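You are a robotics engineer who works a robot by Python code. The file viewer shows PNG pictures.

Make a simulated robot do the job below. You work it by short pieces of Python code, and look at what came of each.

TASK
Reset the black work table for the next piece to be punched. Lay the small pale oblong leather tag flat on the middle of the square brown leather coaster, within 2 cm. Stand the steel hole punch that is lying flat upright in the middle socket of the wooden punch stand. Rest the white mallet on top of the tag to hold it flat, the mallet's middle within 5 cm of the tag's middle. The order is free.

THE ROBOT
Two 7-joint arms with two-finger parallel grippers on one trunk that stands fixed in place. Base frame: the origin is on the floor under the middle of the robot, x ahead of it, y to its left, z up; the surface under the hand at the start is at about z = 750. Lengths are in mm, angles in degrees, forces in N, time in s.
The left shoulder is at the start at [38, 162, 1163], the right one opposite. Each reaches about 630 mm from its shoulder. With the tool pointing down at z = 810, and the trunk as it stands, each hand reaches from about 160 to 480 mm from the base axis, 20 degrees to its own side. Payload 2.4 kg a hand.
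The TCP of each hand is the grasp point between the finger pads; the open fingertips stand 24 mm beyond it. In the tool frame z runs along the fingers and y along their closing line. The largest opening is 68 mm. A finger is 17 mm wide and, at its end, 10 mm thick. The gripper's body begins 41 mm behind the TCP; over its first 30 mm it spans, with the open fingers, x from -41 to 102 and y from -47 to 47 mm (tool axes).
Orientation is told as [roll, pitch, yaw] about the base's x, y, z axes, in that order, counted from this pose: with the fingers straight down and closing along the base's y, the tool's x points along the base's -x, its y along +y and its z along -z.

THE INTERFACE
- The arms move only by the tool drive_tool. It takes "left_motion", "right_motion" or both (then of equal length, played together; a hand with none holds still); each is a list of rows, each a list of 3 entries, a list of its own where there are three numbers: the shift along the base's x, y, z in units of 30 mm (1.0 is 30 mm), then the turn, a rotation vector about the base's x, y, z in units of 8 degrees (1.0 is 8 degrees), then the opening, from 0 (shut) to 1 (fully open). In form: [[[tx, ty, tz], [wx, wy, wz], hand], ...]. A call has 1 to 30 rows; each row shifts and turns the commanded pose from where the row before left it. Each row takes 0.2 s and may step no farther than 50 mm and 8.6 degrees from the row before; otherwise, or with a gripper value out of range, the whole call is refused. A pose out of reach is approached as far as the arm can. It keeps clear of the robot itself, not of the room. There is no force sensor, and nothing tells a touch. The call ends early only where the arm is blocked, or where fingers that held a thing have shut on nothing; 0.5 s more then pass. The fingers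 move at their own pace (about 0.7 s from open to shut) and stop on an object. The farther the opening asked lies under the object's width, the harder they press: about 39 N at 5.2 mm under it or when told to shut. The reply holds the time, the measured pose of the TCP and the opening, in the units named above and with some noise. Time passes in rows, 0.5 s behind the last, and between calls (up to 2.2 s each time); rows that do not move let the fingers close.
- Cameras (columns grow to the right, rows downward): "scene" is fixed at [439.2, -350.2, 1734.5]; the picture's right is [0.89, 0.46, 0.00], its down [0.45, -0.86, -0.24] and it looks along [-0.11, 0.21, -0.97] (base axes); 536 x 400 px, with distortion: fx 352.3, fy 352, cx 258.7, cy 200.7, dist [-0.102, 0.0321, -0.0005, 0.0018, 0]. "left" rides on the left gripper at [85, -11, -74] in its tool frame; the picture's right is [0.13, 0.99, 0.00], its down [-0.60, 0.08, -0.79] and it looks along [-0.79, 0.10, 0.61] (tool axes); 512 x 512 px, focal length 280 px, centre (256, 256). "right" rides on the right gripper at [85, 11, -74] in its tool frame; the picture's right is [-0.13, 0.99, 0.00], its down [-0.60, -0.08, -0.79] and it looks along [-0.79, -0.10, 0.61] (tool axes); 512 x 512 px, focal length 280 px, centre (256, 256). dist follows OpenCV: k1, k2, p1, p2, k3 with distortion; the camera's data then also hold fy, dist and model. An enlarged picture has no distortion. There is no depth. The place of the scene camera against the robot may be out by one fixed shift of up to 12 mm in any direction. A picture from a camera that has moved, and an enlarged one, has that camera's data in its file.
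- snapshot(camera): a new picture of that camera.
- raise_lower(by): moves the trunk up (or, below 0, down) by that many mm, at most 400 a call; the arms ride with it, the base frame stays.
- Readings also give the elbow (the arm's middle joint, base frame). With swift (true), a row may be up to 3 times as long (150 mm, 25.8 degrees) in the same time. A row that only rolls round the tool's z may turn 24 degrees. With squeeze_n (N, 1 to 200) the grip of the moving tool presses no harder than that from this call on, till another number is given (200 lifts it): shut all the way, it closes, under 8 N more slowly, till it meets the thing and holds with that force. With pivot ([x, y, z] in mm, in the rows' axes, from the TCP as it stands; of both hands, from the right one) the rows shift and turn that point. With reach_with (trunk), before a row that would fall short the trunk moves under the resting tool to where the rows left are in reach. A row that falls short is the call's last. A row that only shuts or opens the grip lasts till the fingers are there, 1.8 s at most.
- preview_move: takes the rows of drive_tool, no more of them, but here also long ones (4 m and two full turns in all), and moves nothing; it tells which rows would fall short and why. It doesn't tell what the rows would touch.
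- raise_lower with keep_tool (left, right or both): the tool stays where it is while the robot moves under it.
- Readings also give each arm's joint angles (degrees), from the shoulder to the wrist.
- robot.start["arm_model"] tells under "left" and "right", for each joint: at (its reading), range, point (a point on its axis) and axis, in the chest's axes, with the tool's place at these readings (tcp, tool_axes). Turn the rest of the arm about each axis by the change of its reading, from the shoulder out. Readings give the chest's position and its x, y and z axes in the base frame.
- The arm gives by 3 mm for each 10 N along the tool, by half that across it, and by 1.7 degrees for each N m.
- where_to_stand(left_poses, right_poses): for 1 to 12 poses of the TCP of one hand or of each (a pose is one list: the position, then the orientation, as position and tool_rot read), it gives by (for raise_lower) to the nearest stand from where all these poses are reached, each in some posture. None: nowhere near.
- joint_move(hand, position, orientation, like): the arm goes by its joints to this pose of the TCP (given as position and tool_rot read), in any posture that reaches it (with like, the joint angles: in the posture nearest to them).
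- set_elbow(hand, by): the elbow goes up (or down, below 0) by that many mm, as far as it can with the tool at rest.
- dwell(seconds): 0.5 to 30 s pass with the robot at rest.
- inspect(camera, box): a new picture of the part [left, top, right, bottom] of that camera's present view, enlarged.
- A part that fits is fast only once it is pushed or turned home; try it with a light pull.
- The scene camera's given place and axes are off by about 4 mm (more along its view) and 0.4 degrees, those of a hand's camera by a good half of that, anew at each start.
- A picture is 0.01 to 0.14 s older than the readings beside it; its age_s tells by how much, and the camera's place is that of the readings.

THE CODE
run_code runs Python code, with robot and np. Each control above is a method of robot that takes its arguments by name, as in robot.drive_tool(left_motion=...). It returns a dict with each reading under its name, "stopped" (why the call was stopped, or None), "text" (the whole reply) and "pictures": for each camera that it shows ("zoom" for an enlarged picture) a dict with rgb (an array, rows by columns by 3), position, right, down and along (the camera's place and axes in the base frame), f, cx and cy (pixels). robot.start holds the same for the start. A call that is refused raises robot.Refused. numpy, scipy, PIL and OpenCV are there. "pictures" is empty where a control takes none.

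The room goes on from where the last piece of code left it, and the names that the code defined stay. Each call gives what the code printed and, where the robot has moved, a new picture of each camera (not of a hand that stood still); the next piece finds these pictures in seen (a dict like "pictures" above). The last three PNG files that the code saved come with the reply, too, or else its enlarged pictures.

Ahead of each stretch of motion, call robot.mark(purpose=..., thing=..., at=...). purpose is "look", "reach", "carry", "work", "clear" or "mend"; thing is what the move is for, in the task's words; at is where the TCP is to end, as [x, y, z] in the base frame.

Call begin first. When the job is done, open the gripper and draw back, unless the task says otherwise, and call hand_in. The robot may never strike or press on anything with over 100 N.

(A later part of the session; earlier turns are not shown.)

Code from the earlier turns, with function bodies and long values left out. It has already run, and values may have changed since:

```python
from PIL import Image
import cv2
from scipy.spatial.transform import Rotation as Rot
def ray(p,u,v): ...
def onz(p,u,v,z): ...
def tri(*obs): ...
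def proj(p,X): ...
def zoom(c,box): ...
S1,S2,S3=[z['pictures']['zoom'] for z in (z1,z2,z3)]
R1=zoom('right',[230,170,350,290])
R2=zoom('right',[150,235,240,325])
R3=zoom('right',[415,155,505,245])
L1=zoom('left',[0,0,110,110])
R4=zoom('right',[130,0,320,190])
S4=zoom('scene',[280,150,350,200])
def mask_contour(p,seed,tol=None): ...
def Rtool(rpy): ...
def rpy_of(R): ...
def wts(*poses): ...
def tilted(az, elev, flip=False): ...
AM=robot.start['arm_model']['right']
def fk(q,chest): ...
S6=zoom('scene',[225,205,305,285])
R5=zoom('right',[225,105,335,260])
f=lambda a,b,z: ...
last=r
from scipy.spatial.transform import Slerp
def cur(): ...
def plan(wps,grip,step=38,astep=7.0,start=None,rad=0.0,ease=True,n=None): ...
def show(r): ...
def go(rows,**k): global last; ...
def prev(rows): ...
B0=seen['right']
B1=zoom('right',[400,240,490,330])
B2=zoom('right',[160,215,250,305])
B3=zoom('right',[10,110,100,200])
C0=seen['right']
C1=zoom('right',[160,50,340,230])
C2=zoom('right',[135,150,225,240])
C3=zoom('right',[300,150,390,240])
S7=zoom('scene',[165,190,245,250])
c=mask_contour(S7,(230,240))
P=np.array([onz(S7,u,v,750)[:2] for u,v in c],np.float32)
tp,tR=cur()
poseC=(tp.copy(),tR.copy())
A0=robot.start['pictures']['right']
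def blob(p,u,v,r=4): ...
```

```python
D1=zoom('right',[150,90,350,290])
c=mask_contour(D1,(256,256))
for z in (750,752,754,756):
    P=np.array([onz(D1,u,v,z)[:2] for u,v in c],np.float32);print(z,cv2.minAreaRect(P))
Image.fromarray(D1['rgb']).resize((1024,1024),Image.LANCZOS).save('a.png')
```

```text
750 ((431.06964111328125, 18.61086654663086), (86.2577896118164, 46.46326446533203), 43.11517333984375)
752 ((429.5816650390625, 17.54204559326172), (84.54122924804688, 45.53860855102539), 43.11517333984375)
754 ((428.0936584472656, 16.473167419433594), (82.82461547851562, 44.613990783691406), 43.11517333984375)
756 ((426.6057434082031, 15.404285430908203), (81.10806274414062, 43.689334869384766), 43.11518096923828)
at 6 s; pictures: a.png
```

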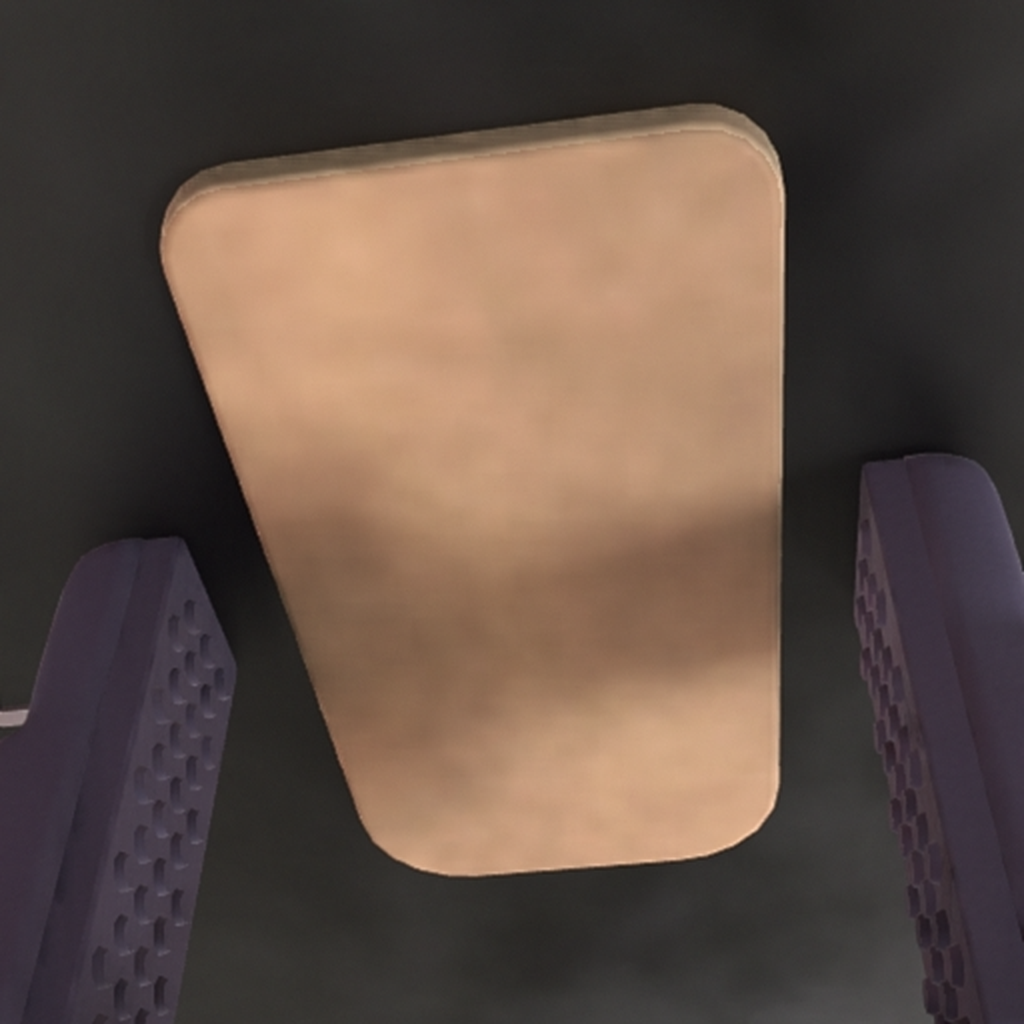

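```python
go([[[0,0,0],[0,0,0],0.0]],squeeze_n=18)
p,R=cur()
Rc=Rtool([0,0,45])
wp=[([p[0]-4,p[1]-6,795],R),([400,-25,815],R),([275,-225,815],Rc),([215,-266,797],Rc),([202,-271,790],Rc)]
rows=plan(wp,0.0,step=32);prev(rows)
prev(plan(wp+[([201,-271,778],Rc)],0.0,step=32))
```

```text
stopped None | pos [426.4, 14.9, 774.2] rot [0.0, -0.2, 43.3] w 43.0 
 q [75.8, 5.4, -77.0, 65.0, 65.1, -89.4, 13.6] elbow [277.4, -157.9, 956.6] chest [41.9, 2.4, 1043.4] left [390.5, 256.2, 887.3]
["right joints allow a turn about the tool's z of: [190.0, -180.0]"]
14 rows: every row is in reach
14 rows: every row is in reach
at 8 s; pictures: scene, right
```

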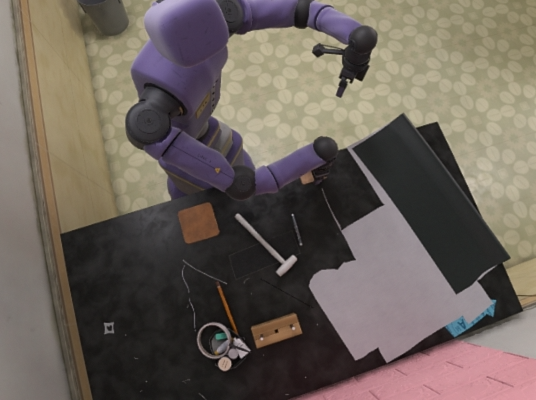

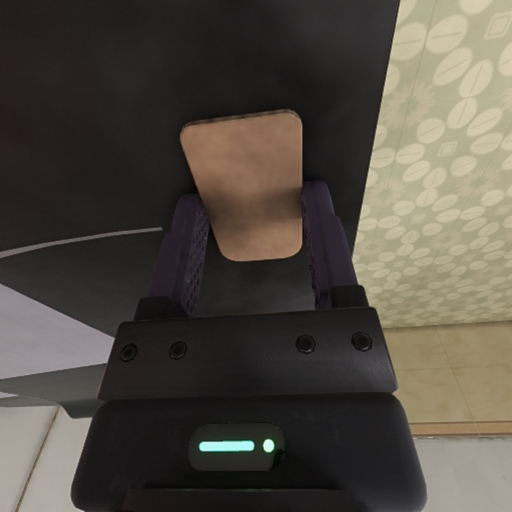

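```python
robot.mark(purpose='carry',thing='small pale oblong leather tag',at=[201,-271,778])
wp=[([p[0]-2,p[1]-3,795],R),([400,-25,815],R),([275,-225,815],Rc),([215,-266,797],Rc),([201,-271,788],Rc)]
go(plan(wp,0.0,step=30))
```

```text
stopped None | pos [200.7, -271.2, 786.3] rot [0.2, 0.1, 45.0] w 43.0 
 q [51.7, 99.4, -76.4, 142.4, 67.2, -65.1, 4.0] elbow [49.1, -402.3, 1057.7] chest [40.1, -0.2, 1044.6] left [391.6, 255.6, 889.5]
["right joints allow a turn about the tool's z of: [170.0, -170.0]"]
at 12 s; pictures: scene, right
```

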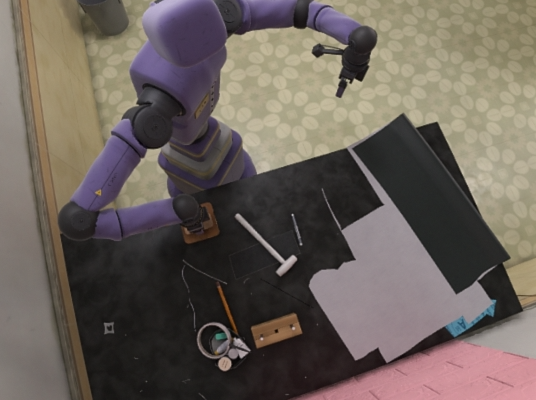

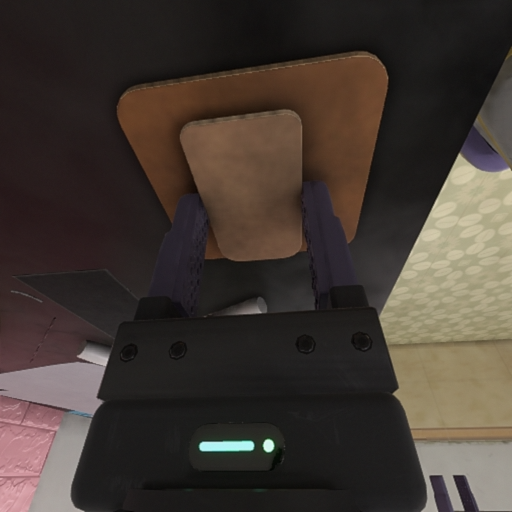

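```python
E0=seen['right'];E1=zoom('right',[200,40,290,130]);E2=zoom('right',[0,250,130,380])
c=mask_contour(E0,(340,120))
for z in (752,754,756,758):
    P=np.array([onz(E0,u+.5,v+.5,z)[:2] for u,v in c],np.float32);print(z,cv2.minAreaRect(P))
print('wall',onz(seen['scene'],62,235,750),onz(seen['scene'],90,398,750))
```

```text
752 ((47294.91015625, 11760.65625), (245133.1875, 220255.78125), 46.086944580078125)
754 ((46441.28125, 11541.984375), (240696.359375, 216269.234375), 46.08694839477539)
756 ((45587.6640625, 11323.296875), (236259.59375, 212282.71875), 46.086944580078125)
758 ((44734.01953125, 11104.625), (231822.78125, 208296.1875), 46.086944580078125)
wall [-133.1 -490.6  750. ] [ 178.9 -819.9  750. ]
at 12 s; pictures: 120_zoom.png, 121_zoom.png
```

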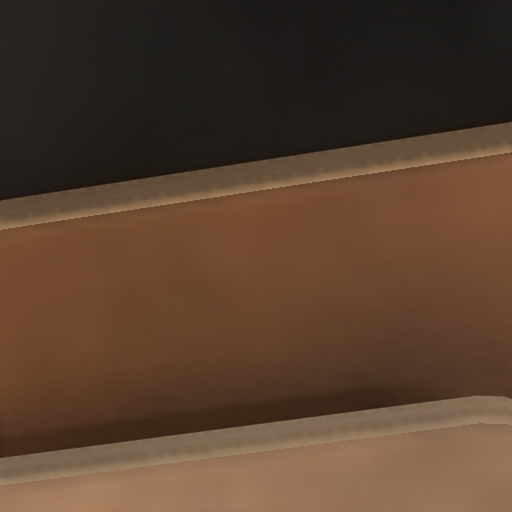

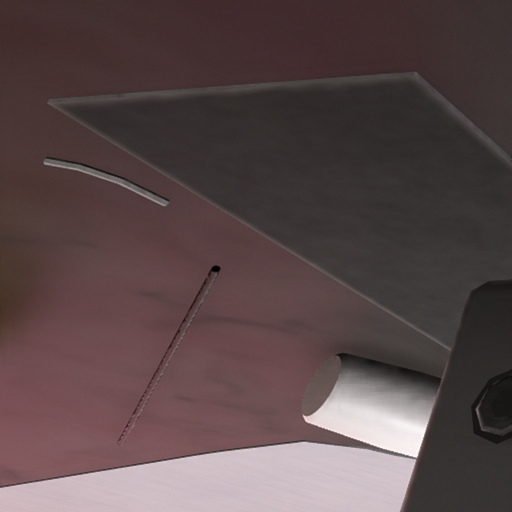

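```python
u45=np.array([1,1,0])/2**.5
def thick(p,bot,top,zb,u):
    b=onz(p,*bot,zb)@u;o,d=ray(p,*top);s=(b-o@u)/(d@u);return (o+d*s)[2]-zb
print('coaster',thick(E1,(256,161),(256,191),752,u45),'tag',thick(E1,(256,425),(256,451),764,u45))
q=dict(E0);im=E0['rgb'].copy();im[275:]=0;im[:,400:]=0;q['rgb']=im
c=mask_contour(q,(340,120))
for z in (752,754,756,758):
    P=np.array([onz(E0,u+.5,v+.5,z)[:2] for u,v in c],np.float32);print(z,cv2.minAreaRect(P))
print(tri((E2,415,73),(B2,223,137),(R4,222,422)),tri((E2,216,269),(B2,296,490),(R5,60,381)),tri((E2,167,203),(B2,198,420),(R5,15,337)))
```

```text
coaster 4.678013963684293 tag 3.2469696244620536
752 ((56124.36328125, 3260.0), (245133.140625, 244768.578125), 46.086944580078125)
754 ((55110.9140625, 3195.203125), (240696.390625, 240338.421875), 46.086944580078125)
756 ((54097.48046875, 3130.390625), (236259.5625, 235908.203125), 46.08694839477539)
758 ((53084.02734375, 3065.5625), (231822.75, 231477.984375), 46.086944580078125)
(array([ 317.8, -308.5,  753. ]), [0.9, 0.9, 1.8]) (array([ 423.6, -323.2,  754. ]), [0.7, 0.9, 1.5]) (array([ 395.3, -336.2,  753.9]), [0.9, 0.9, 1.7])
at 12 s; pictures: none, as the robot has not moved
```

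```python
ii=im.astype(int);m=((ii[...,0]-ii[...,2]>18)&(ii[...,0]>50)&(ii[...,1]>ii[...,2]+5)).astype(np.uint8)
n,l=cv2.connectedComponents(m);m=(l==l[120,340]).astype(np.uint8);vv,uu=np.nonzero(m-cv2.erode(m,np.ones((3,3))))
for z in (754,756,758,760):
    P=np.array([onz(E0,u+.5,v+.5,z)[:2] for u,v in zip(uu,vv)],np.float32);print(z,cv2.minAreaRect(P))
he=tri((S6,127.5,50),(R5,339,49))[0];print('handle end',he,onz(R5,339,49,756),onz(B0,322,202,757),onz(E0,262,305,758))
print('head',onz(R1,153,306,761),onz(S6,375,298.5,757))
```

```text
754 ((202.10845947265625, -264.6969909667969), (108.82278442382812, 101.74130249023438), 45.24960708618164)
756 ((200.8142852783203, -265.7440185546875), (106.81684112548828, 99.86591339111328), 45.24959945678711)
758 ((199.5201416015625, -266.7911071777344), (104.81085205078125, 97.99048614501953), 45.24959945678711)
760 ((198.2259521484375, -267.838134765625), (102.804931640625, 96.11503601074219), 45.24960708618164)
handle end [ 289.7 -200.5  749. ] [ 286.2 -200.3  756. ] [ 284.8 -199.5  757. ] [ 286.1 -197.   758. ]
head [ 473.8 -261.5  761. ] [ 480.5 -263.   757. ]
at 12 s; pictures: none, as the robot has not moved
```

```python
go(plan([([200.3,-268.8,779.2],Rc)],0.0,step=5,ease=False))
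robot.mark(purpose='clear',thing='small pale oblong leather tag',at=[208,-269,797])
go([[[0,0,0],[0,0,0],0.82]])
um=np.array([np.cos(np.radians(-18.2)),np.sin(np.radians(-18.2)),0]);gm=np.array([474,-261.5,779])-62*um;print(gm)
Rm=Rtool([0,0,-18.2])
p,R=cur()
rows=[[[4/30,-1/30,14/30],[0,0,0],0.82]]+plan([([250,-262,815],Rtool([0,0,36])),([gm[0]-15,gm[1]+2,820],Rtool([0,0,-15])),([gm[0],gm[1],810],Rm)],lambda s:0.82-0.27*s,start=(p+[4,-1,14],R),step=32)
prev(rows)
F0=robot.snapshot(camera='right')['pictures']['right'];Image.fromarray(F0['rgb']).save('a.png')
```

```text
stopped None | pos [200.3, -268.7, 780.1] rot [0.2, 0.0, 45.0] w 43.0 
 q [50.8, 98.1, -77.3, 142.0, 65.1, -64.5, 5.3] elbow [52.8, -405.5, 1051.8] chest [40.1, -0.2, 1044.6] left [391.6, 255.6, 889.5]
["right joints allow a turn about the tool's z of: [160.0, -170.0]"]
stopped None | pos [199.1, -268.7, 779.4] rot [0.2, 0.0, 45.0] w 56.2 
 q [50.8, 98.3, -77.3, 141.9, 65.3, -64.4, 5.1] elbow [53.9, -406.5, 1053.0] chest [40.0, -0.2, 1044.6] left [391.5, 255.6, 889.6]
["right joints allow a turn about the tool's z of: [160.0, -170.0]"]
[ 415.1 -242.1  779. ]
12 rows: every row is in reach
at 13 s; pictures: scene, right, a.png
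```

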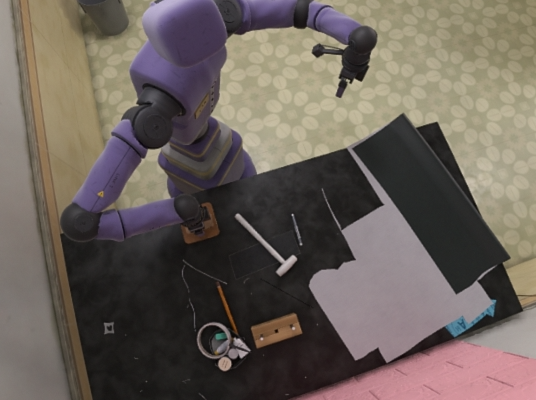

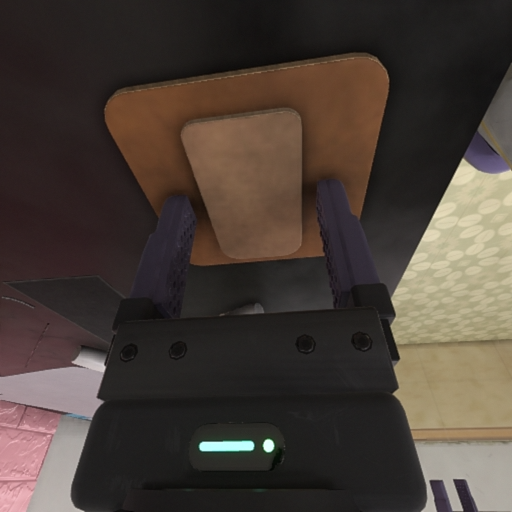

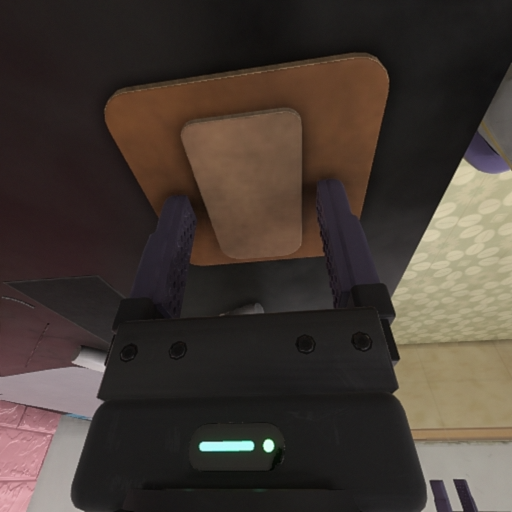

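```python
robot.mark(purpose='reach',thing='white mallet',at=gm.tolist())
go(rows)
```

```text
stopped None | pos [413.3, -241.9, 812.8] rot [-0.7, 0.1, -18.4] w 39.2 
 q [71.9, 52.0, -65.6, 87.9, 73.5, -92.7, 50.4] elbow [205.6, -336.1, 977.3] chest [40.6, -0.2, 1044.4] left [391.4, 256.0, 889.6]
["right joints allow a turn about the tool's z of: [120.0, -220.0]"]
at 16 s; pictures: scene, right
```

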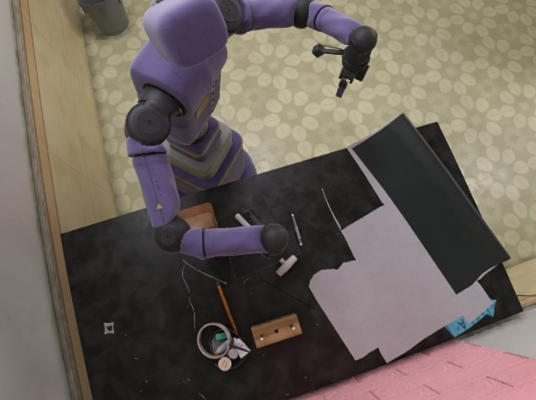

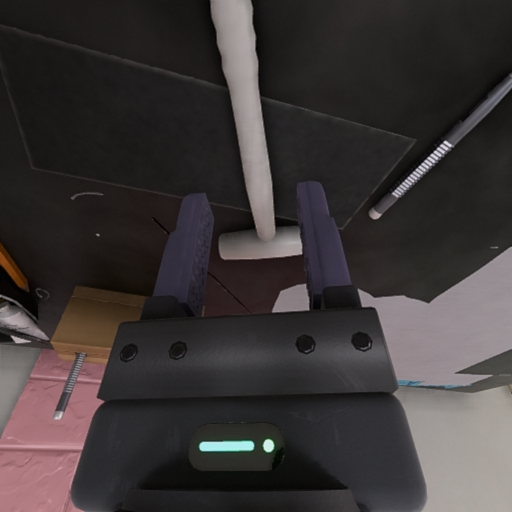

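```python
G0=seen['right'];poseG=cur()
g=G0['rgb'].astype(float).mean(2)
for v in (5,60,120,170,215):
    xs=np.nonzero(g[v,205:290]>110)[0]+205;a,b=xs.min(),xs.max()+1
    A,B=onz(G0,a,v+.5,762),onz(G0,b,v+.5,762);print(v,(A+B)/2,np.linalg.norm(A-B).round(1))
print('head',onz(G0,267,243,764))
G1=zoom('right',[10,280,150,420]);G2=zoom('right',[350,70,512,232]);G3=zoom('right',[15,140,175,300])
for n,p in (('a',G1),('b',G2),('c',G3)): Image.fromarray(p['rgb']).resize((1024,1024),Image.LANCZOS).save(n+'.png')
```

```text
5 [ 353.7 -222.2  762. ] 14.0
60 [ 369.3 -226.9  762. ] 13.1
120 [ 391.4 -234.7  762. ] 12.7
170 [ 416.9 -242.9  762. ] 13.7
215 [ 448.3 -253.2  762. ] 12.4
head [ 471.1 -261.3  764. ]
at 16 s; pictures: a.png, b.png, c.png
```

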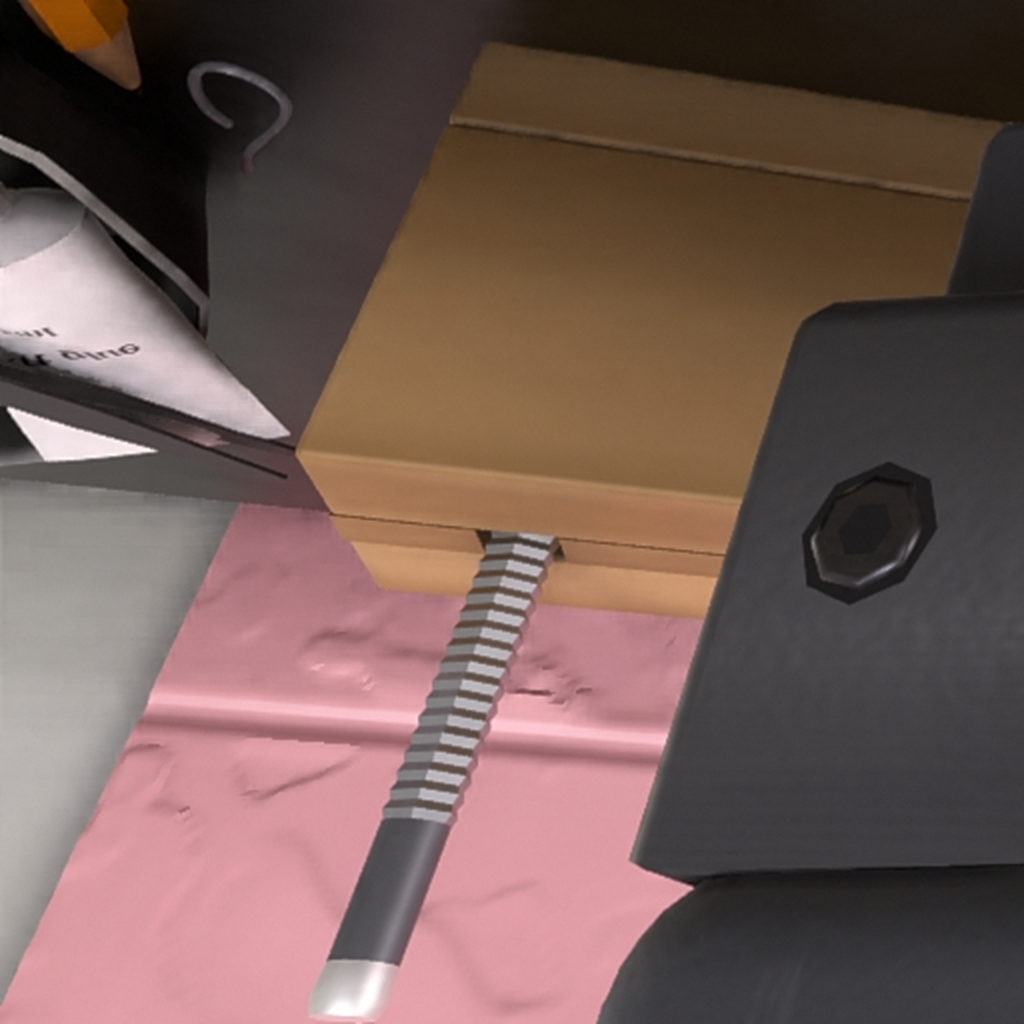

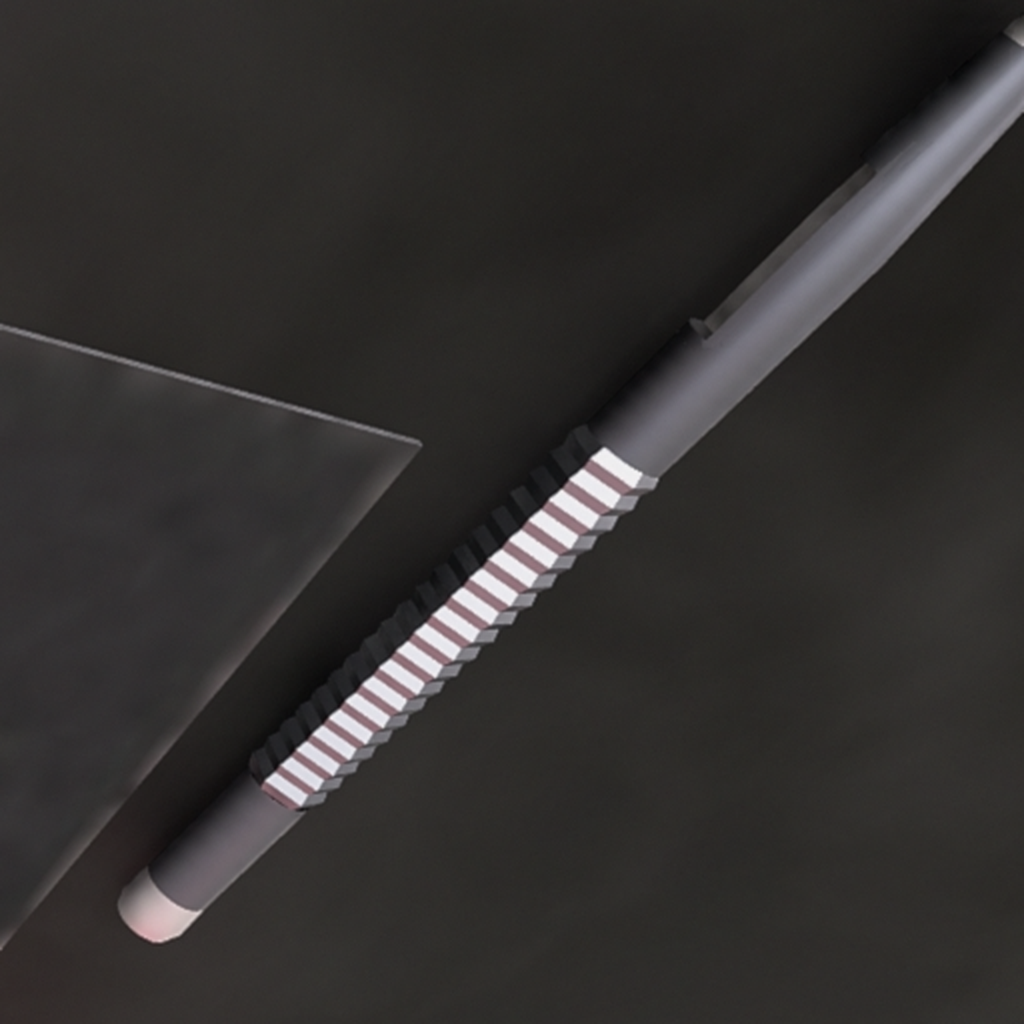

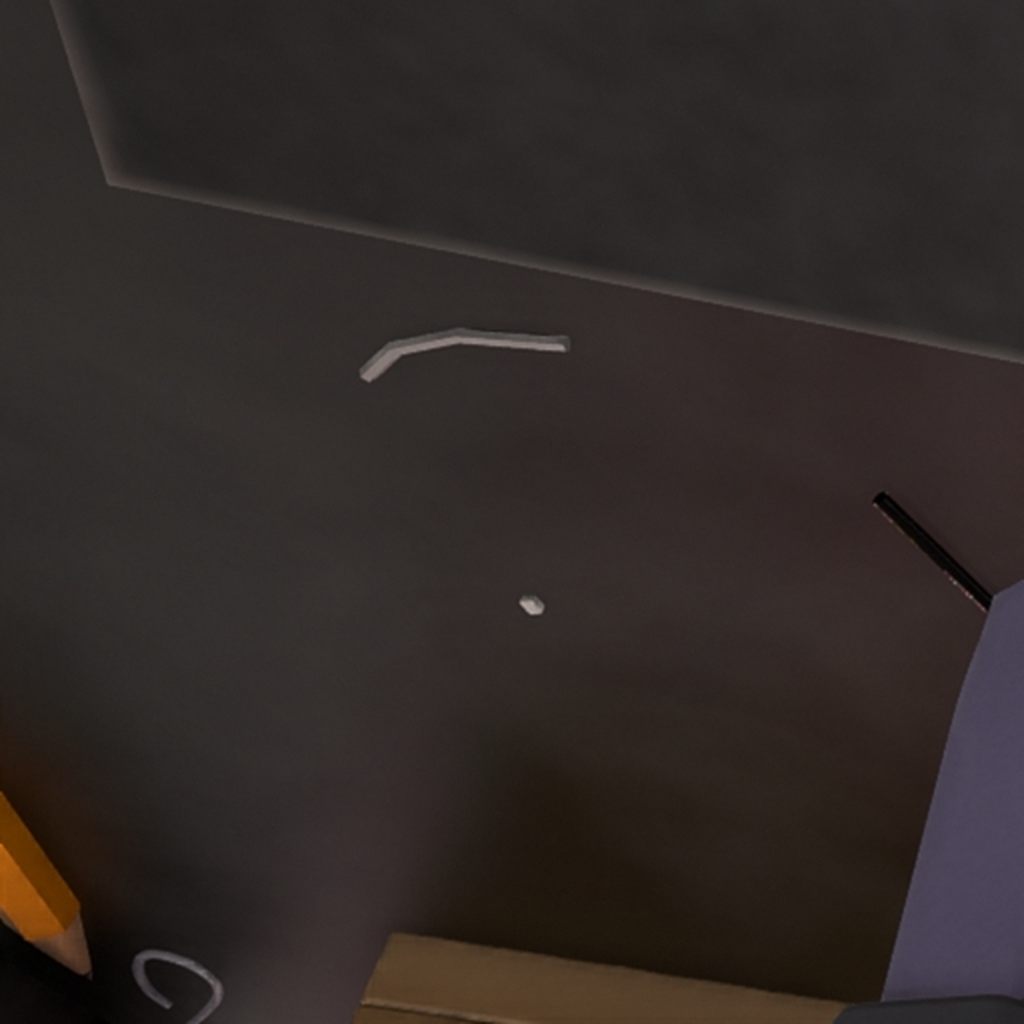

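```python
gm=np.array([414.3,-242.1,779.0])
go(plan([(gm,Rtool([0,0,-18.3]))],0.5,step=14))
go([[[0,0,0],[0,0,0],0.0]],squeeze_n=30)
poseM=cur();p,R=poseM
H0=robot.snapshot(camera='right')['pictures']['right']
H1=zoom('right',[0,300,140,440]);H3=zoom('right',[15,180,175,340]);H2=zoom('right',[350,120,512,282])
tagc=np.array([199.3,-269.3,0])
pm=tagc+5*u45;print(pm)
wp=[(p+[0,0,18],R),(p+[-25,-2,42],Rtool([0,0,-12])),([255,-258,818],Rtool([0,0,40])),([pm[0]+6,pm[1]+2,801],Rc),([pm[0],pm[1],794],Rc)]
rows=plan(wp,0.0,step=26,astep=6);prev(rows)
for n,pp in (('a',H1),('b',H2),('c',H3)): Image.fromarray(pp['rgb']).save(n+'.png')
```

```text
stopped None | pos [416.2, -243.0, 776.5] rot [0.4, -0.1, -18.3] w 35.3 
 q [67.6, 50.6, -66.4, 84.0, 71.4, -86.7, 48.2] elbow [208.3, -332.9, 964.7] chest [40.8, -0.2, 1044.4] left [391.7, 256.0, 889.5]
["right joints allow a turn about the tool's z of: [130.0, -220.0]"]
stopped None | pos [416.1, -243.7, 777.3] rot [0.6, 0.0, -18.3] w 11.6 
 q [67.6, 50.9, -66.2, 84.0, 71.7, -86.6, 47.9] elbow [208.6, -330.2, 965.2] chest [40.7, -0.2, 1044.4] left [391.6, 256.0, 889.5]
["right joints allow a turn about the tool's z of: [130.0, -220.0]"]
[ 202.8 -265.8    0. ]
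14 rows: every row is in reach
at 19 s; pictures: scene, right, a.png, b.png, c.png
```

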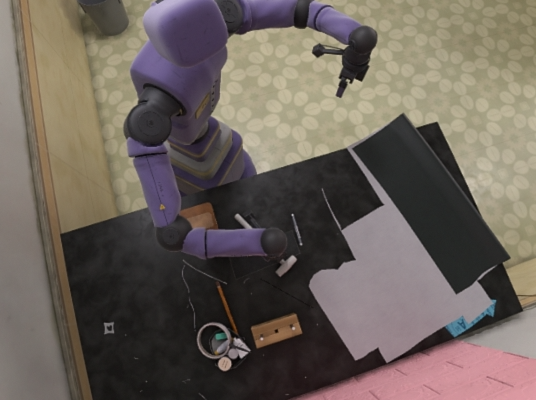

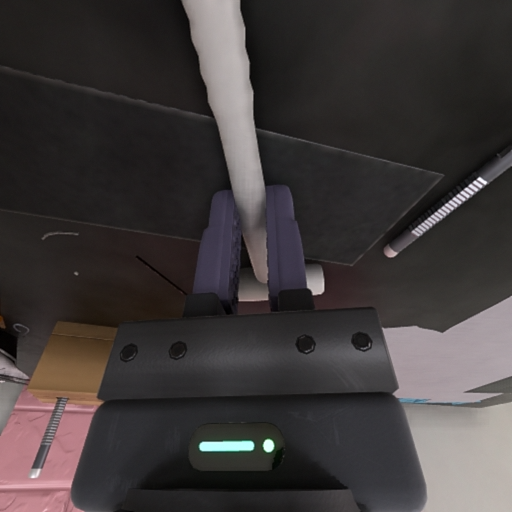

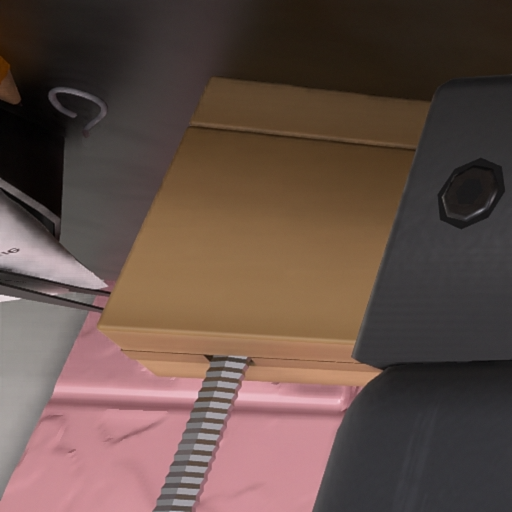

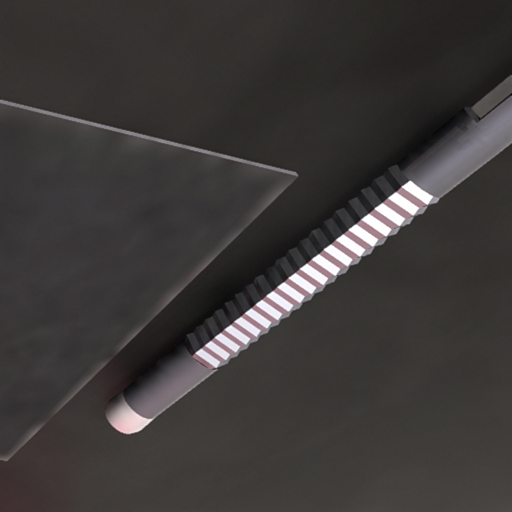

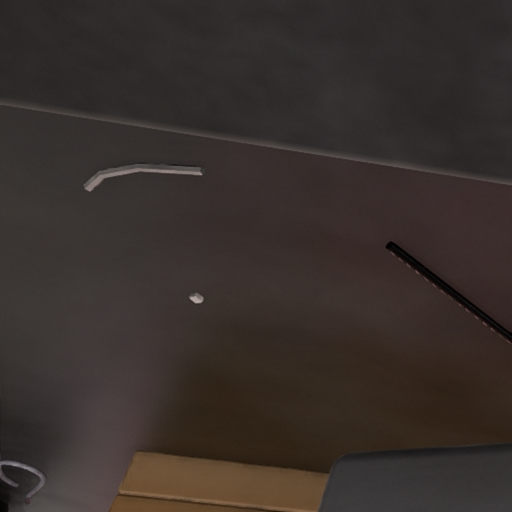

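```python
def sync():
    global last
    r=robot.snapshot(camera='right')
    if 'right_position' in r: last=r
    else: print('no readings in snapshot')
    return r['pictures']['right']
sync();show(last);p,R=cur()
pm=tagc+7*u45
robot.mark(purpose='carry',thing='white mallet',at=[pm[0],pm[1],784])
wp=[(p+[0,0,18],R),(p+[-25,-2,42],Rtool([0,0,-12])),([255,-258,818],Rtool([0,0,40])),([pm[0]+6,pm[1]+2,801],Rc),([pm[0],pm[1],794],Rc)]
go(plan(wp,0.0,step=26,astep=6))
```

```text
no readings in snapshot
stopped None | pos [416.1, -243.7, 777.3] rot [0.6, 0.0, -18.3] w 11.6 
 q [67.6, 50.9, -66.2, 84.0, 71.7, -86.6, 47.9] elbow [208.6, -330.2, 965.2] chest [40.7, -0.2, 1044.4] left [391.6, 256.0, 889.5]
stopped None | pos [203.4, -262.6, 796.7] rot [-0.1, 0.0, 45.0] w 11.6 
 q [50.7, 98.6, -72.8, 144.2, 68.3, -67.7, 6.0] elbow [51.2, -403.9, 1053.9] chest [39.7, -0.4, 1045.3] left [391.8, 255.5, 889.5]
["right joints allow a turn about the tool's z of: [160.0, -170.0]"]
at 22 s; pictures: scene, right
```

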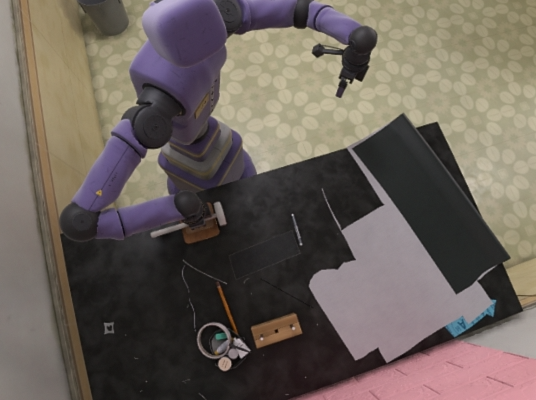

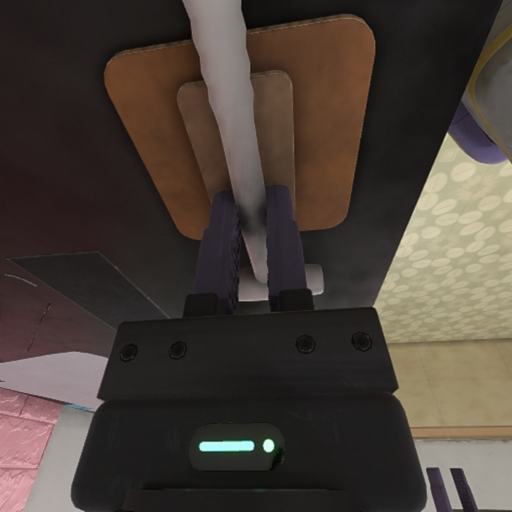

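```python
def camR(p): return np.array([p['right'],p['down'],p['along']]).T
def orth(M): U,_,V=np.linalg.svd(M);return U@V
Rst=Rtool(robot.start['right_tool_rot'])
print(np.round(Rst.T@camR(A0),4).tolist(),Rst.T@(A0['position']-np.array(robot.start['right_position'])))
for nm,pic,(tp,tR) in (('C',C0,poseC),('G',G0,poseG),('H',H0,poseM),('now',seen['right'],cur())):
    print(nm,tR.T@(pic['position']-tp),Rot.from_matrix((tR.T@camR(pic))@(Rst.T@camR(A0)).T).as_rotvec(degrees=True).round(2).tolist())
for i in range(4):
    r=robot.snapshot(camera='right');s=r['pictures']['right'];print(s['position'],s['along'].tolist())
print(r['text'],r.keys())
f_=fk(last['right_joint angles'],(last['chest position'],last['chest axes']));print(f_[0],rpy_of(f_[1]))
```

```text
[[-0.1323, -0.605, -0.7851], [0.9911, -0.0798, -0.1055], [0.001, -0.7921, 0.6103]] [ 83.4  12.1 -75.2]
C [ 85.6  12.5 -74.6] [-0.04, -0.25, -0.23]
G [ 85.4  11.4 -74.8] [-0.23, -0.18, -0.23]
H [ 85.5  11.  -75.6] [0.02, -0.06, -0.2]
now [ 84.8  12.5 -74.9] [0.07, -0.08, -0.14]
[ 134.5 -313.6  871.6] [0.6304, 0.4815, -0.6089]
[ 134.5 -313.6  871.6] [0.6304, 0.4815, -0.6089]
[ 134.5 -313.6  871.6] [0.6304, 0.4815, -0.6089]
[ 134.5 -313.6  871.6] [0.6304, 0.4815, -0.6089]
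taken dict_keys(['stopped', 'text', 'taken', 'pictures'])
[ 199.2 -262.8  797.8] [-0.2 -0.  45. ]
at 22 s; pictures: none, as the robot has not moved
```

```python
go(plan([([pm[0],pm[1],784.0],Rc)],0.0,step=5,ease=False))
J0=robot.snapshot(camera='right')['pictures']['right'];Image.fromarray(J0['rgb']).save('a.png')
robot.mark(purpose='clear',thing='white mallet',at=[260,-262,830])
go([[[0,0,0],[0,0,0],0.5]])
```

```text
stopped None | pos [205.3, -264.7, 784.8] rot [-0.2, 0.3, 45.0] w 11.6 
 q [49.3, 97.0, -74.0, 142.1, 65.9, -66.4, 6.2] elbow [57.0, -403.6, 1052.9] chest [39.7, -0.0, 1045.4] left [391.5, 256.0, 889.5]
["right joints allow a turn about the tool's z of: [160.0, -170.0]"]
stopped None | pos [203.6, -265.0, 783.7] rot [-0.2, 0.0, 45.1] w 34.0 
 q [49.1, 97.3, -74.3, 142.0, 65.5, -65.6, 6.1] elbow [58.0, -404.3, 1051.0] chest [39.6, -0.4, 1045.3] left [391.5, 255.6, 889.6]
["right joints allow a turn about the tool's z of: [160.0, -170.0]"]
at 24 s; pictures: scene, right, a.png
```

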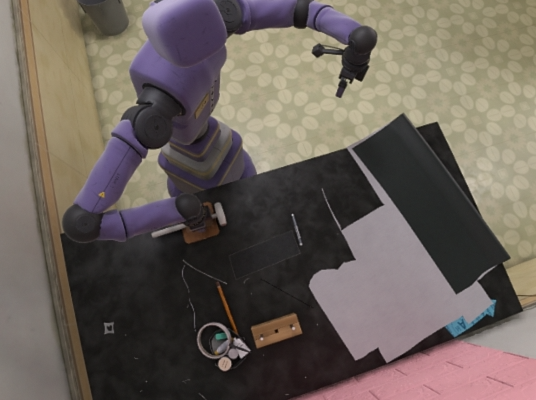

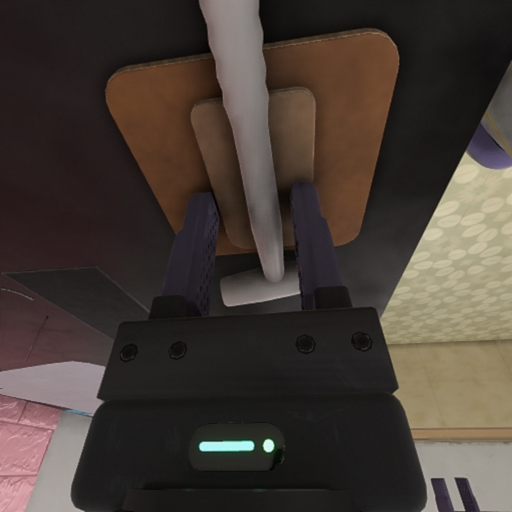

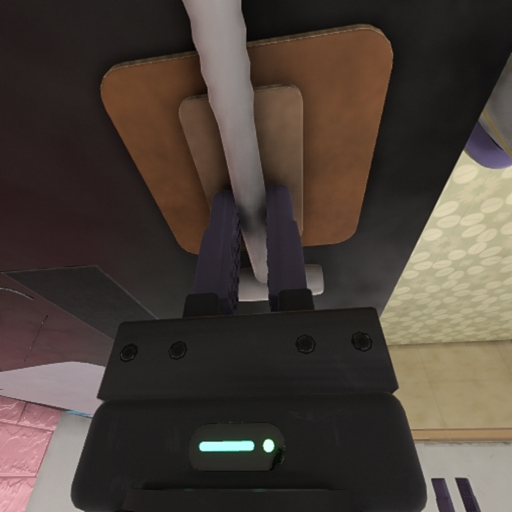

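```python
from scipy.optimize import least_squares
h=lambda a,b:(a/2,b/2)
OBS={
'rect1':[('s',S3,227,147),('s',S6,*h(798,246)),('r',R1,418,204),('r',R5,*h(829,745)),('r',G2,*h(421,442)),('r',H2,298,173)],
'rect2':[('s',S6,*h(883,477)),('r',R5,*h(618,908)),('r',H2,6,461)],
'rect3':[('s',S6,*h(178,497)),('r',R5,*h(66,339)),('r',B2,223,136),('r',E2,415,72)],
'rect4':[('s',S6,*h(246,740)),('r',E2,48,101),('r',G3,*h(108,184))],
'thread':[('s',S4,319,303),('r',R3,71,372),('r',B1,400,350),('r',C2,248,174)],
'speck1':[('s',S2,499,194),('r',R2,418,298)],
'speck2':[('s',S4,83.5,319.5),('r',A0,409.66,182.37),('r',B1,307,144)],
'speck3':[('s',S2,138,20),('r',B2,77.5,495),('r',G3,*h(532,605)),('r',H3,196,298)],
'bl_far':[('s',S2,477,100),('r',R2,497,250),('r',E2,119,444)],
'bl_near':[('s',S6,*h(493,728)),('r',R5,60,381),('r',B2,296,490),('r',E2,216,269),('r',G3,*h(880,498)),('r',H3,390,245)],
'arc1':[('s',S6,*h(378,720)),('r',R5,15.5,337.5),('r',B2,198,420),('r',E2,167,203),('r',G3,*h(568,345)),('r',H3,202,172)],
'arc2':[('s',S6,*h(325,779)),('r',B2,88,412),('r',E2,45,162),('r',G3,*h(364,377)),('r',H3,87,188)],
'st_tn':[('s',S2,383,137),('r',R2,352,328)],
'st_tf':[('s',S2,416,242),('r',R2,275,390)],
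'st_bn':[('s',S2,372,127),('r',R2,367,188)],
'st2_tn':[('s',S2,137,217),('r',G1,*h(297,451)),('r',H1,99,326)],
'st2_tf':[('s',S2,168,326),('r',G1,*h(379,589)),('r',H1,154,374)],
'st2_bn':[('s',S2,140,203),('r',G1,*h(486,42)),('r',H1,212,77)],
'nb_top':[('s',S2,195,272),('r',G1,*h(346,1016))],
}
FT=[(C2,(220,264),(1,-1)),(C2,(286,405),(-1,-1)),(C3,(181,165),(1,1)),(C3,(164,320),(-1,1))]
CAMT=np.array([85.0,11.4,-74.5]);CAMR=orth(np.mean([tR.T@camR(pic) for pic,tR in((A0,Rst),(C0,poseC[1]),(G0,poseG[1]),(H0,poseM[1]))],0))
def corr(p,d):
    q=dict(p);Rr=orth(camR(p));q['position']=p['position']+Rr@d[:3]
    Rr=Rr@Rot.from_rotvec(np.radians(d[3:6])).as_matrix();q['right'],q['down'],q['along']=Rr.T;return q
def BA(OBS,flat=('rect1','rect2','rect3','rect4','st_bn','st2_bn'),verbose=True):
    names=list(OBS);keys=sorted({tuple(o[1]['position']) for n in names for o in OBS[n] if o[0]=='r'})
    X0=np.array([tri(*[(o[1],o[2],o[3]) for o in OBS[n]])[0] for n in names])
    def unpack(x): return x[:6],x[6:12],x[12:15],x[15:15+6*len(keys)].reshape(-1,6),x[15+6*len(keys):].reshape(-1,3)
    def res(x):
        ds,dr,ex,dp,X=unpack(x);r=[]
        for n,P in zip(names,X):
            for c,p,u,v in OBS[n]:
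                q=corr(p,ds) if c=='s' else corr(p,dr+dp[keys.index(tuple(p['position']))])
                r+=list((proj(q,P)-(u,v))/(1.0 if p['f']>500 else 0.3))
            if n in flat: r.append((P[2]-ex[0])/0.3)
        for p,uv,(sx,sy) in FT:
            q=dict(p);q['position']=CAMT;q['right'],q['down'],q['along']=CAMR.T
            r+=list((proj(corr(q,dr),[sx*ex[1],sy*34.05,ex[2]])-uv)/4)
        r+=list(ds[:3]/7)+list(ds[3:]/.4)+list(dr[:3]/2.5)+list(dr[3:]/.25)+list((dp[:,:3]/.6).ravel())+list((dp[:,3:]/.12).ravel())+[(ex[2]-23.7)/.5]
        return np.array(r)
    x0=np.concatenate([np.zeros(12),[750,8,24],np.zeros(6*len(keys)),X0.ravel()])
    s=least_squares(res,x0,loss='soft_l1');ds,dr,ex,dp,X=unpack(s.x)
    sd=unpack(np.sqrt(np.diag(np.linalg.inv(s.jac.T@s.jac))))
    if verbose:
        print('rms',np.sqrt((s.fun**2).mean()),'max',abs(s.fun).max());print('ds',ds.round(2).tolist(),'\ndr',dr.round(2).tolist(),sd[1].round(2).tolist(),'\nex',ex,sd[2]);print(dp.round(2).tolist())
        for n,P,e in zip(names,X,sd[4]):print(n,P,e)
    return ds,dr,ex,dict(zip(keys,dp)),dict(zip(names,X))
ds,dr,ex,dp,X=BA(OBS)
cs=lambda p:corr(p,ds)
cr=lambda p:corr(p,dr+dp.get(tuple(p['position']),0))
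zt=np.mean([X[k][2] for k in('st_tn','st_tf','st2_tn','st2_tf')]);print('stand centre',np.mean([X[k] for k in('st_tn','st_tf','st2_tn','st2_tf')],0))
print('socket',[onz(cs(S2),u,v,zt) for u,v in [(265,223),(283,217),(289,236),(270,242)]])
print('punch',onz(cs(S6),402,44,ex[0]+3.6),onz(cs(S6),445,199,ex[0]+3.6))
```

```text
rms 0.5594228048236768 max 3.509242435049804
ds [-2.98, -1.03, 1.15, 0.34, -0.01, 0.15] 
dr [0.82, -1.12, 1.21, 0.01, 0.04, 0.2] [0.41, 0.53, 0.8, 0.12, 0.15, 0.13] 
ex [750.1   7.8  23.6] [1.  0.2 0.5]
[[-0.85, -0.03, -0.25, 0.04, -0.04, 0.04], [0.4, -0.22, -0.12, -0.02, 0.07, 0.01], [-0.33, 0.2, -0.24, -0.03, -0.04, -0.08], [0.15, -0.41, 0.41, 0.24, 0.2, 0.11], [2.11, -0.49, -0.71, -0.02, -0.05, -0.04], [-1.25, 0.14, -0.11, -0.01, -0.08, -0.02]]
rect1 [ 442.5 -162.2  750. ] [1.  0.7 1.1]
rect2 [ 493.3 -211.3  750.3] [1.1 0.8 1.1]
rect3 [ 318.8 -307.8  750. ] [0.8 0.6 1. ]
rect4 [ 367.4 -357.8  750.2] [0.9 0.6 1. ]
thread [466.9 -12.7 750.8] [1.2 1.  1.3]
speck1 [ 617.4 -361.7  750.1] [1.6 1.1 1.4]
speck2 [390.  -60.4 750.4] [1.  0.8 1.2]
speck3 [ 422.6 -370.2  750.3] [1.  0.8 1.1]
bl_far [ 589.  -327.3  750.8] [1.4 1.  1.3]
bl_near [ 426.4 -323.   750.5] [1.  0.7 1. ]
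arc1 [ 397.7 -335.9  750.5] [0.9 0.7 1. ]
arc2 [ 391.8 -356.7  750.7] [1.  0.7 1. ]
st_tn [ 549.1 -363.4  802. ] [1.3 1.  1.2]
st_tf [ 582.6 -397.8  803.3] [1.4 1.1 1.2]
st_bn [ 548.  -362.9  750. ] [1.4 1.  1.1]
st2_tn [ 463.8 -447.3  802.4] [1.2 1.  1.1]
st2_tf [ 498.1 -482.3  802.7] [1.4 1.1 1.1]
st2_bn [ 463.5 -446.5  750.2] [1.3 1.1 1.1]
nb_top [ 494.9 -450.5  852.6] [1.3 1.  1.1]
stand centre [ 523.4 -422.7  802.6]
socket [array([ 517.3, -422.5,  802.6]), array([ 523.5, -416.3,  802.6]), array([ 529.6, -422.4,  802.6]), array([ 523.1, -428.8,  802.6])]
punch [ 423.7 -120.8  753.7] [ 484.8 -190.3  753.7]
at 24 s; pictures: none, as the robot has not moved
```

```python
tip0=np.array([423.7,-120.8,753.7]);up=np.array([484.8,-190.3,753.7])-tip0;LP=np.linalg.norm(up);up/=LP;azp=np.degrees(np.arctan2(up[1],up[0]));print(LP,azp)
sock=np.array([523.4,-422.6,802.6])
def longrows(wps,g=0.4):
    p,R=cur();rows=[]
    for P,Q in wps:
        rows.append([((np.array(P)-p)/30).tolist(),(Rot.from_matrix(Q@R.T).as_rotvec(degrees=True)/8).tolist(),g]);p,R=np.array(P),Q
    return rows
def ikpath(wps,n=8):
    ch=(last['chest position'],last['chest axes']);q=np.array(last['right_joint angles']);p,R=cur();lo,hi=np.array(AM['range']).T
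    for P,Q in wps:
        sl=Slerp([0,1],Rot.from_matrix([R,Q]))
        for t in np.linspace(0,1,n+1)[1:]:
            Pt=p+(np.array(P)-p)*t;Qt=sl(t).as_matrix();q0=np.clip(q,lo+.01,hi-.01)
            def res(x):
                a,b,_=fk(x,ch);return np.concatenate([a-Pt,3*Rot.from_matrix(orth(b)@Qt.T).as_rotvec(degrees=True),0.05*(x-q0)])
            s=least_squares(res,q0,bounds=(lo,hi));q=s.x
        e=fk(q,ch)[2];print(np.array(P),q,'err',abs(s.fun[:6]).max().round(1),'elbow',e[3],'wrist',e[5]);p,R=np.array(P),Q
p,R=cur()
def rotabout(axis,deg): return Rot.from_rotvec(np.array(axis)/np.linalg.norm(axis)*np.radians(deg)).as_matrix()
for a in (8,):
    Rp=tilted(azp,-a,True);Ri=tilted(-45,90-a,True)
    gp=tip0+66*up;Pp=gp-21.5*Rp[:,2]
    gi=sock+[0,0,66+10];Pi=gi-21.5*Ri[:,2]
    out=[(p+[1,-1,11],R),(p+[4,-4,24],rotabout([1,1,0],4)@R),(p+[50,-5,50],rotabout([1,1,0],4)@Rtool([0,0,56])),(Pp-45*Rp[:,2],Rp),(Pp,Rp),(Pp+[0,0,45],Rp),([510,-290,890],tilted(-47,40,True)),(Pi,Ri),(Pi-[0,0,52],Ri)]
    print(Pp,rpy_of(Rp),Pi,rpy_of(Ri))
    prev(longrows(out));ikpath(out)
```

```text
92.5389647662 -48.680111173882075
[ 469.3 -172.6  775. ] [  0.   -8.  131.3] [ 508.3 -407.5  881.6] [  0.  82. 135.]
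9 rows: every row is in reach
[ 204.6 -266.   794.7] [ 50.5  97.6 -72.5 142.2  68.7 -67.6   4.8] err 0.0 elbow [  56.  -402.9 1053.6] wrist [ 204.2 -265.5  960.6]
[ 207.6 -269.   807.7] [ 52.7  98.7 -69.8 139.5  78.7 -69.3  -1.7] err 0.0 elbow [  52.9 -402.6 1058. ] wrist [ 215.4 -276.7  973.3]
[ 253.6 -270.   833.7] [ 58.6  89.9 -62.4 130.4  86.2 -81.3 -15.5] err 0.0 elbow [  80.9 -401.7 1037.4] wrist [ 261.8 -278.1  999.2]
[ 473.4 -177.3  819.6] [  82.1   27.   -69.4   50.3   78.2  -93.5 -110.4] err 0.1 elbow [ 273.  -249.3  989.9] wrist [ 488.5 -194.6  983.9]
[ 469.3 -172.6  775. ] [  77.2   25.   -70.5   47.1   76.7  -87.4 -112. ] err 0.0 elbow [ 270.2 -241.3  970. ] wrist [ 484.4 -189.9  939.3]
[ 469.3 -172.6  820. ] [  81.6   27.9  -69.3   53.6   78.3  -93.8 -108.2] err 0.0 elbow [ 271.1 -252.8  988.3] wrist [ 484.4 -189.9  984.3]
[ 510 -290  890] [ 88.1  45.2 -80.2  80.   43.  -85.4 -97.8] err 0.0 elbow [ 239.7 -314.1 1015. ] wrist [ 437.2 -212.  1017.1]
[ 508.3 -407.5  881.6] [ 76.4  57.6 -90.9  79.9  -8.3 -67.5 -70.6] err 0.0 elbow [ 194.2 -350.6  987.1] wrist [ 392.1 -291.4  904.6]
[ 508.3 -407.5  829.6] [ 70.3  51.6 -92.7  69.4 -13.4 -64.7 -61.7] err 0.0 elbow [ 203.7 -333.8  962.9] wrist [ 392.1 -291.4  852.6]
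at 24 s; pictures: scene
```

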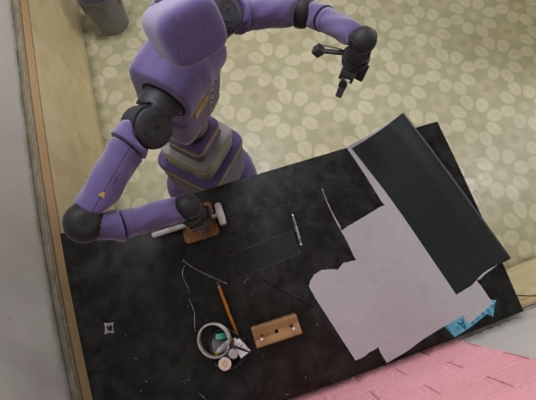

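```python
a=5
Rp=tilted(azp,-a,True);Ri=tilted(-45,90-a,True)
gp=tip0+66*up;Pp=gp-21.0*Rp[:,2];print(Pp)
p,R=cur()
w1=(p+[0,0,13],rotabout([1,1,0],2)@R);w2=(p+[5,-3,30],rotabout([1,1,0],5)@R)
r1=plan([w1,w2],0.5,ease=False,n=3)
r2=plan([(p+[50,-3,52],rotabout([1,1,0],5)@Rtool([0,0,56])),(Pp-55*Rp[:,2]+[-15,-5,0],Rp),(Pp-30*Rp[:,2],Rp)],0.5,start=w2,step=34,astep=7.5)
prev(r1+r2)
robot.mark(purpose='reach',thing='steel hole punch',at=Pp.tolist())
go(r1+r2)
```

```text
[ 468.5 -171.7  774.6]
17 rows: every row is in reach
stopped None | pos [471.7, -174.6, 802.3] rot [0.2, -5.3, 131.2] w 34.0 
 q [79.0, 29.5, -69.3, 58.2, 75.1, -91.6, -105.5] elbow [267.0, -258.8, 979.3] chest [41.2, 0.5, 1045.1] left [391.1, 256.2, 888.3]
["right joints allow a turn about the tool's z of: [280.0, -60.0]"]
at 28 s; pictures: scene, right
```

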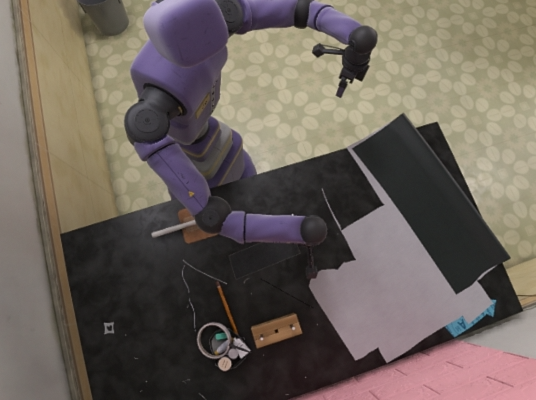

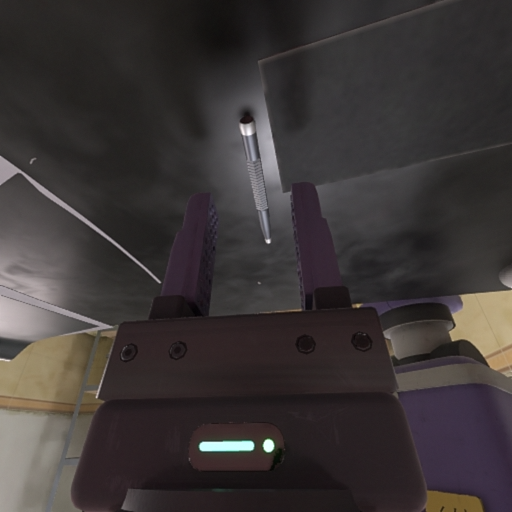

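```python
K0=seen['right'];poseK=cur()
K1=zoom('right',[210,50,300,140]);K2=zoom('right',[215,180,325,290]);K3=zoom('right',[110,230,200,320])
for n,pp in (('a',K1),('b',K2),('c',K3)): Image.fromarray(pp['rgb']).resize((1024,1024),Image.LANCZOS).save(n+'.png')
print(poseK[1].T@(K0['position']-poseK[0]))
```

```text
[ 82.5  11.4 -76.3]
at 28 s; pictures: a.png, b.png, c.png
```

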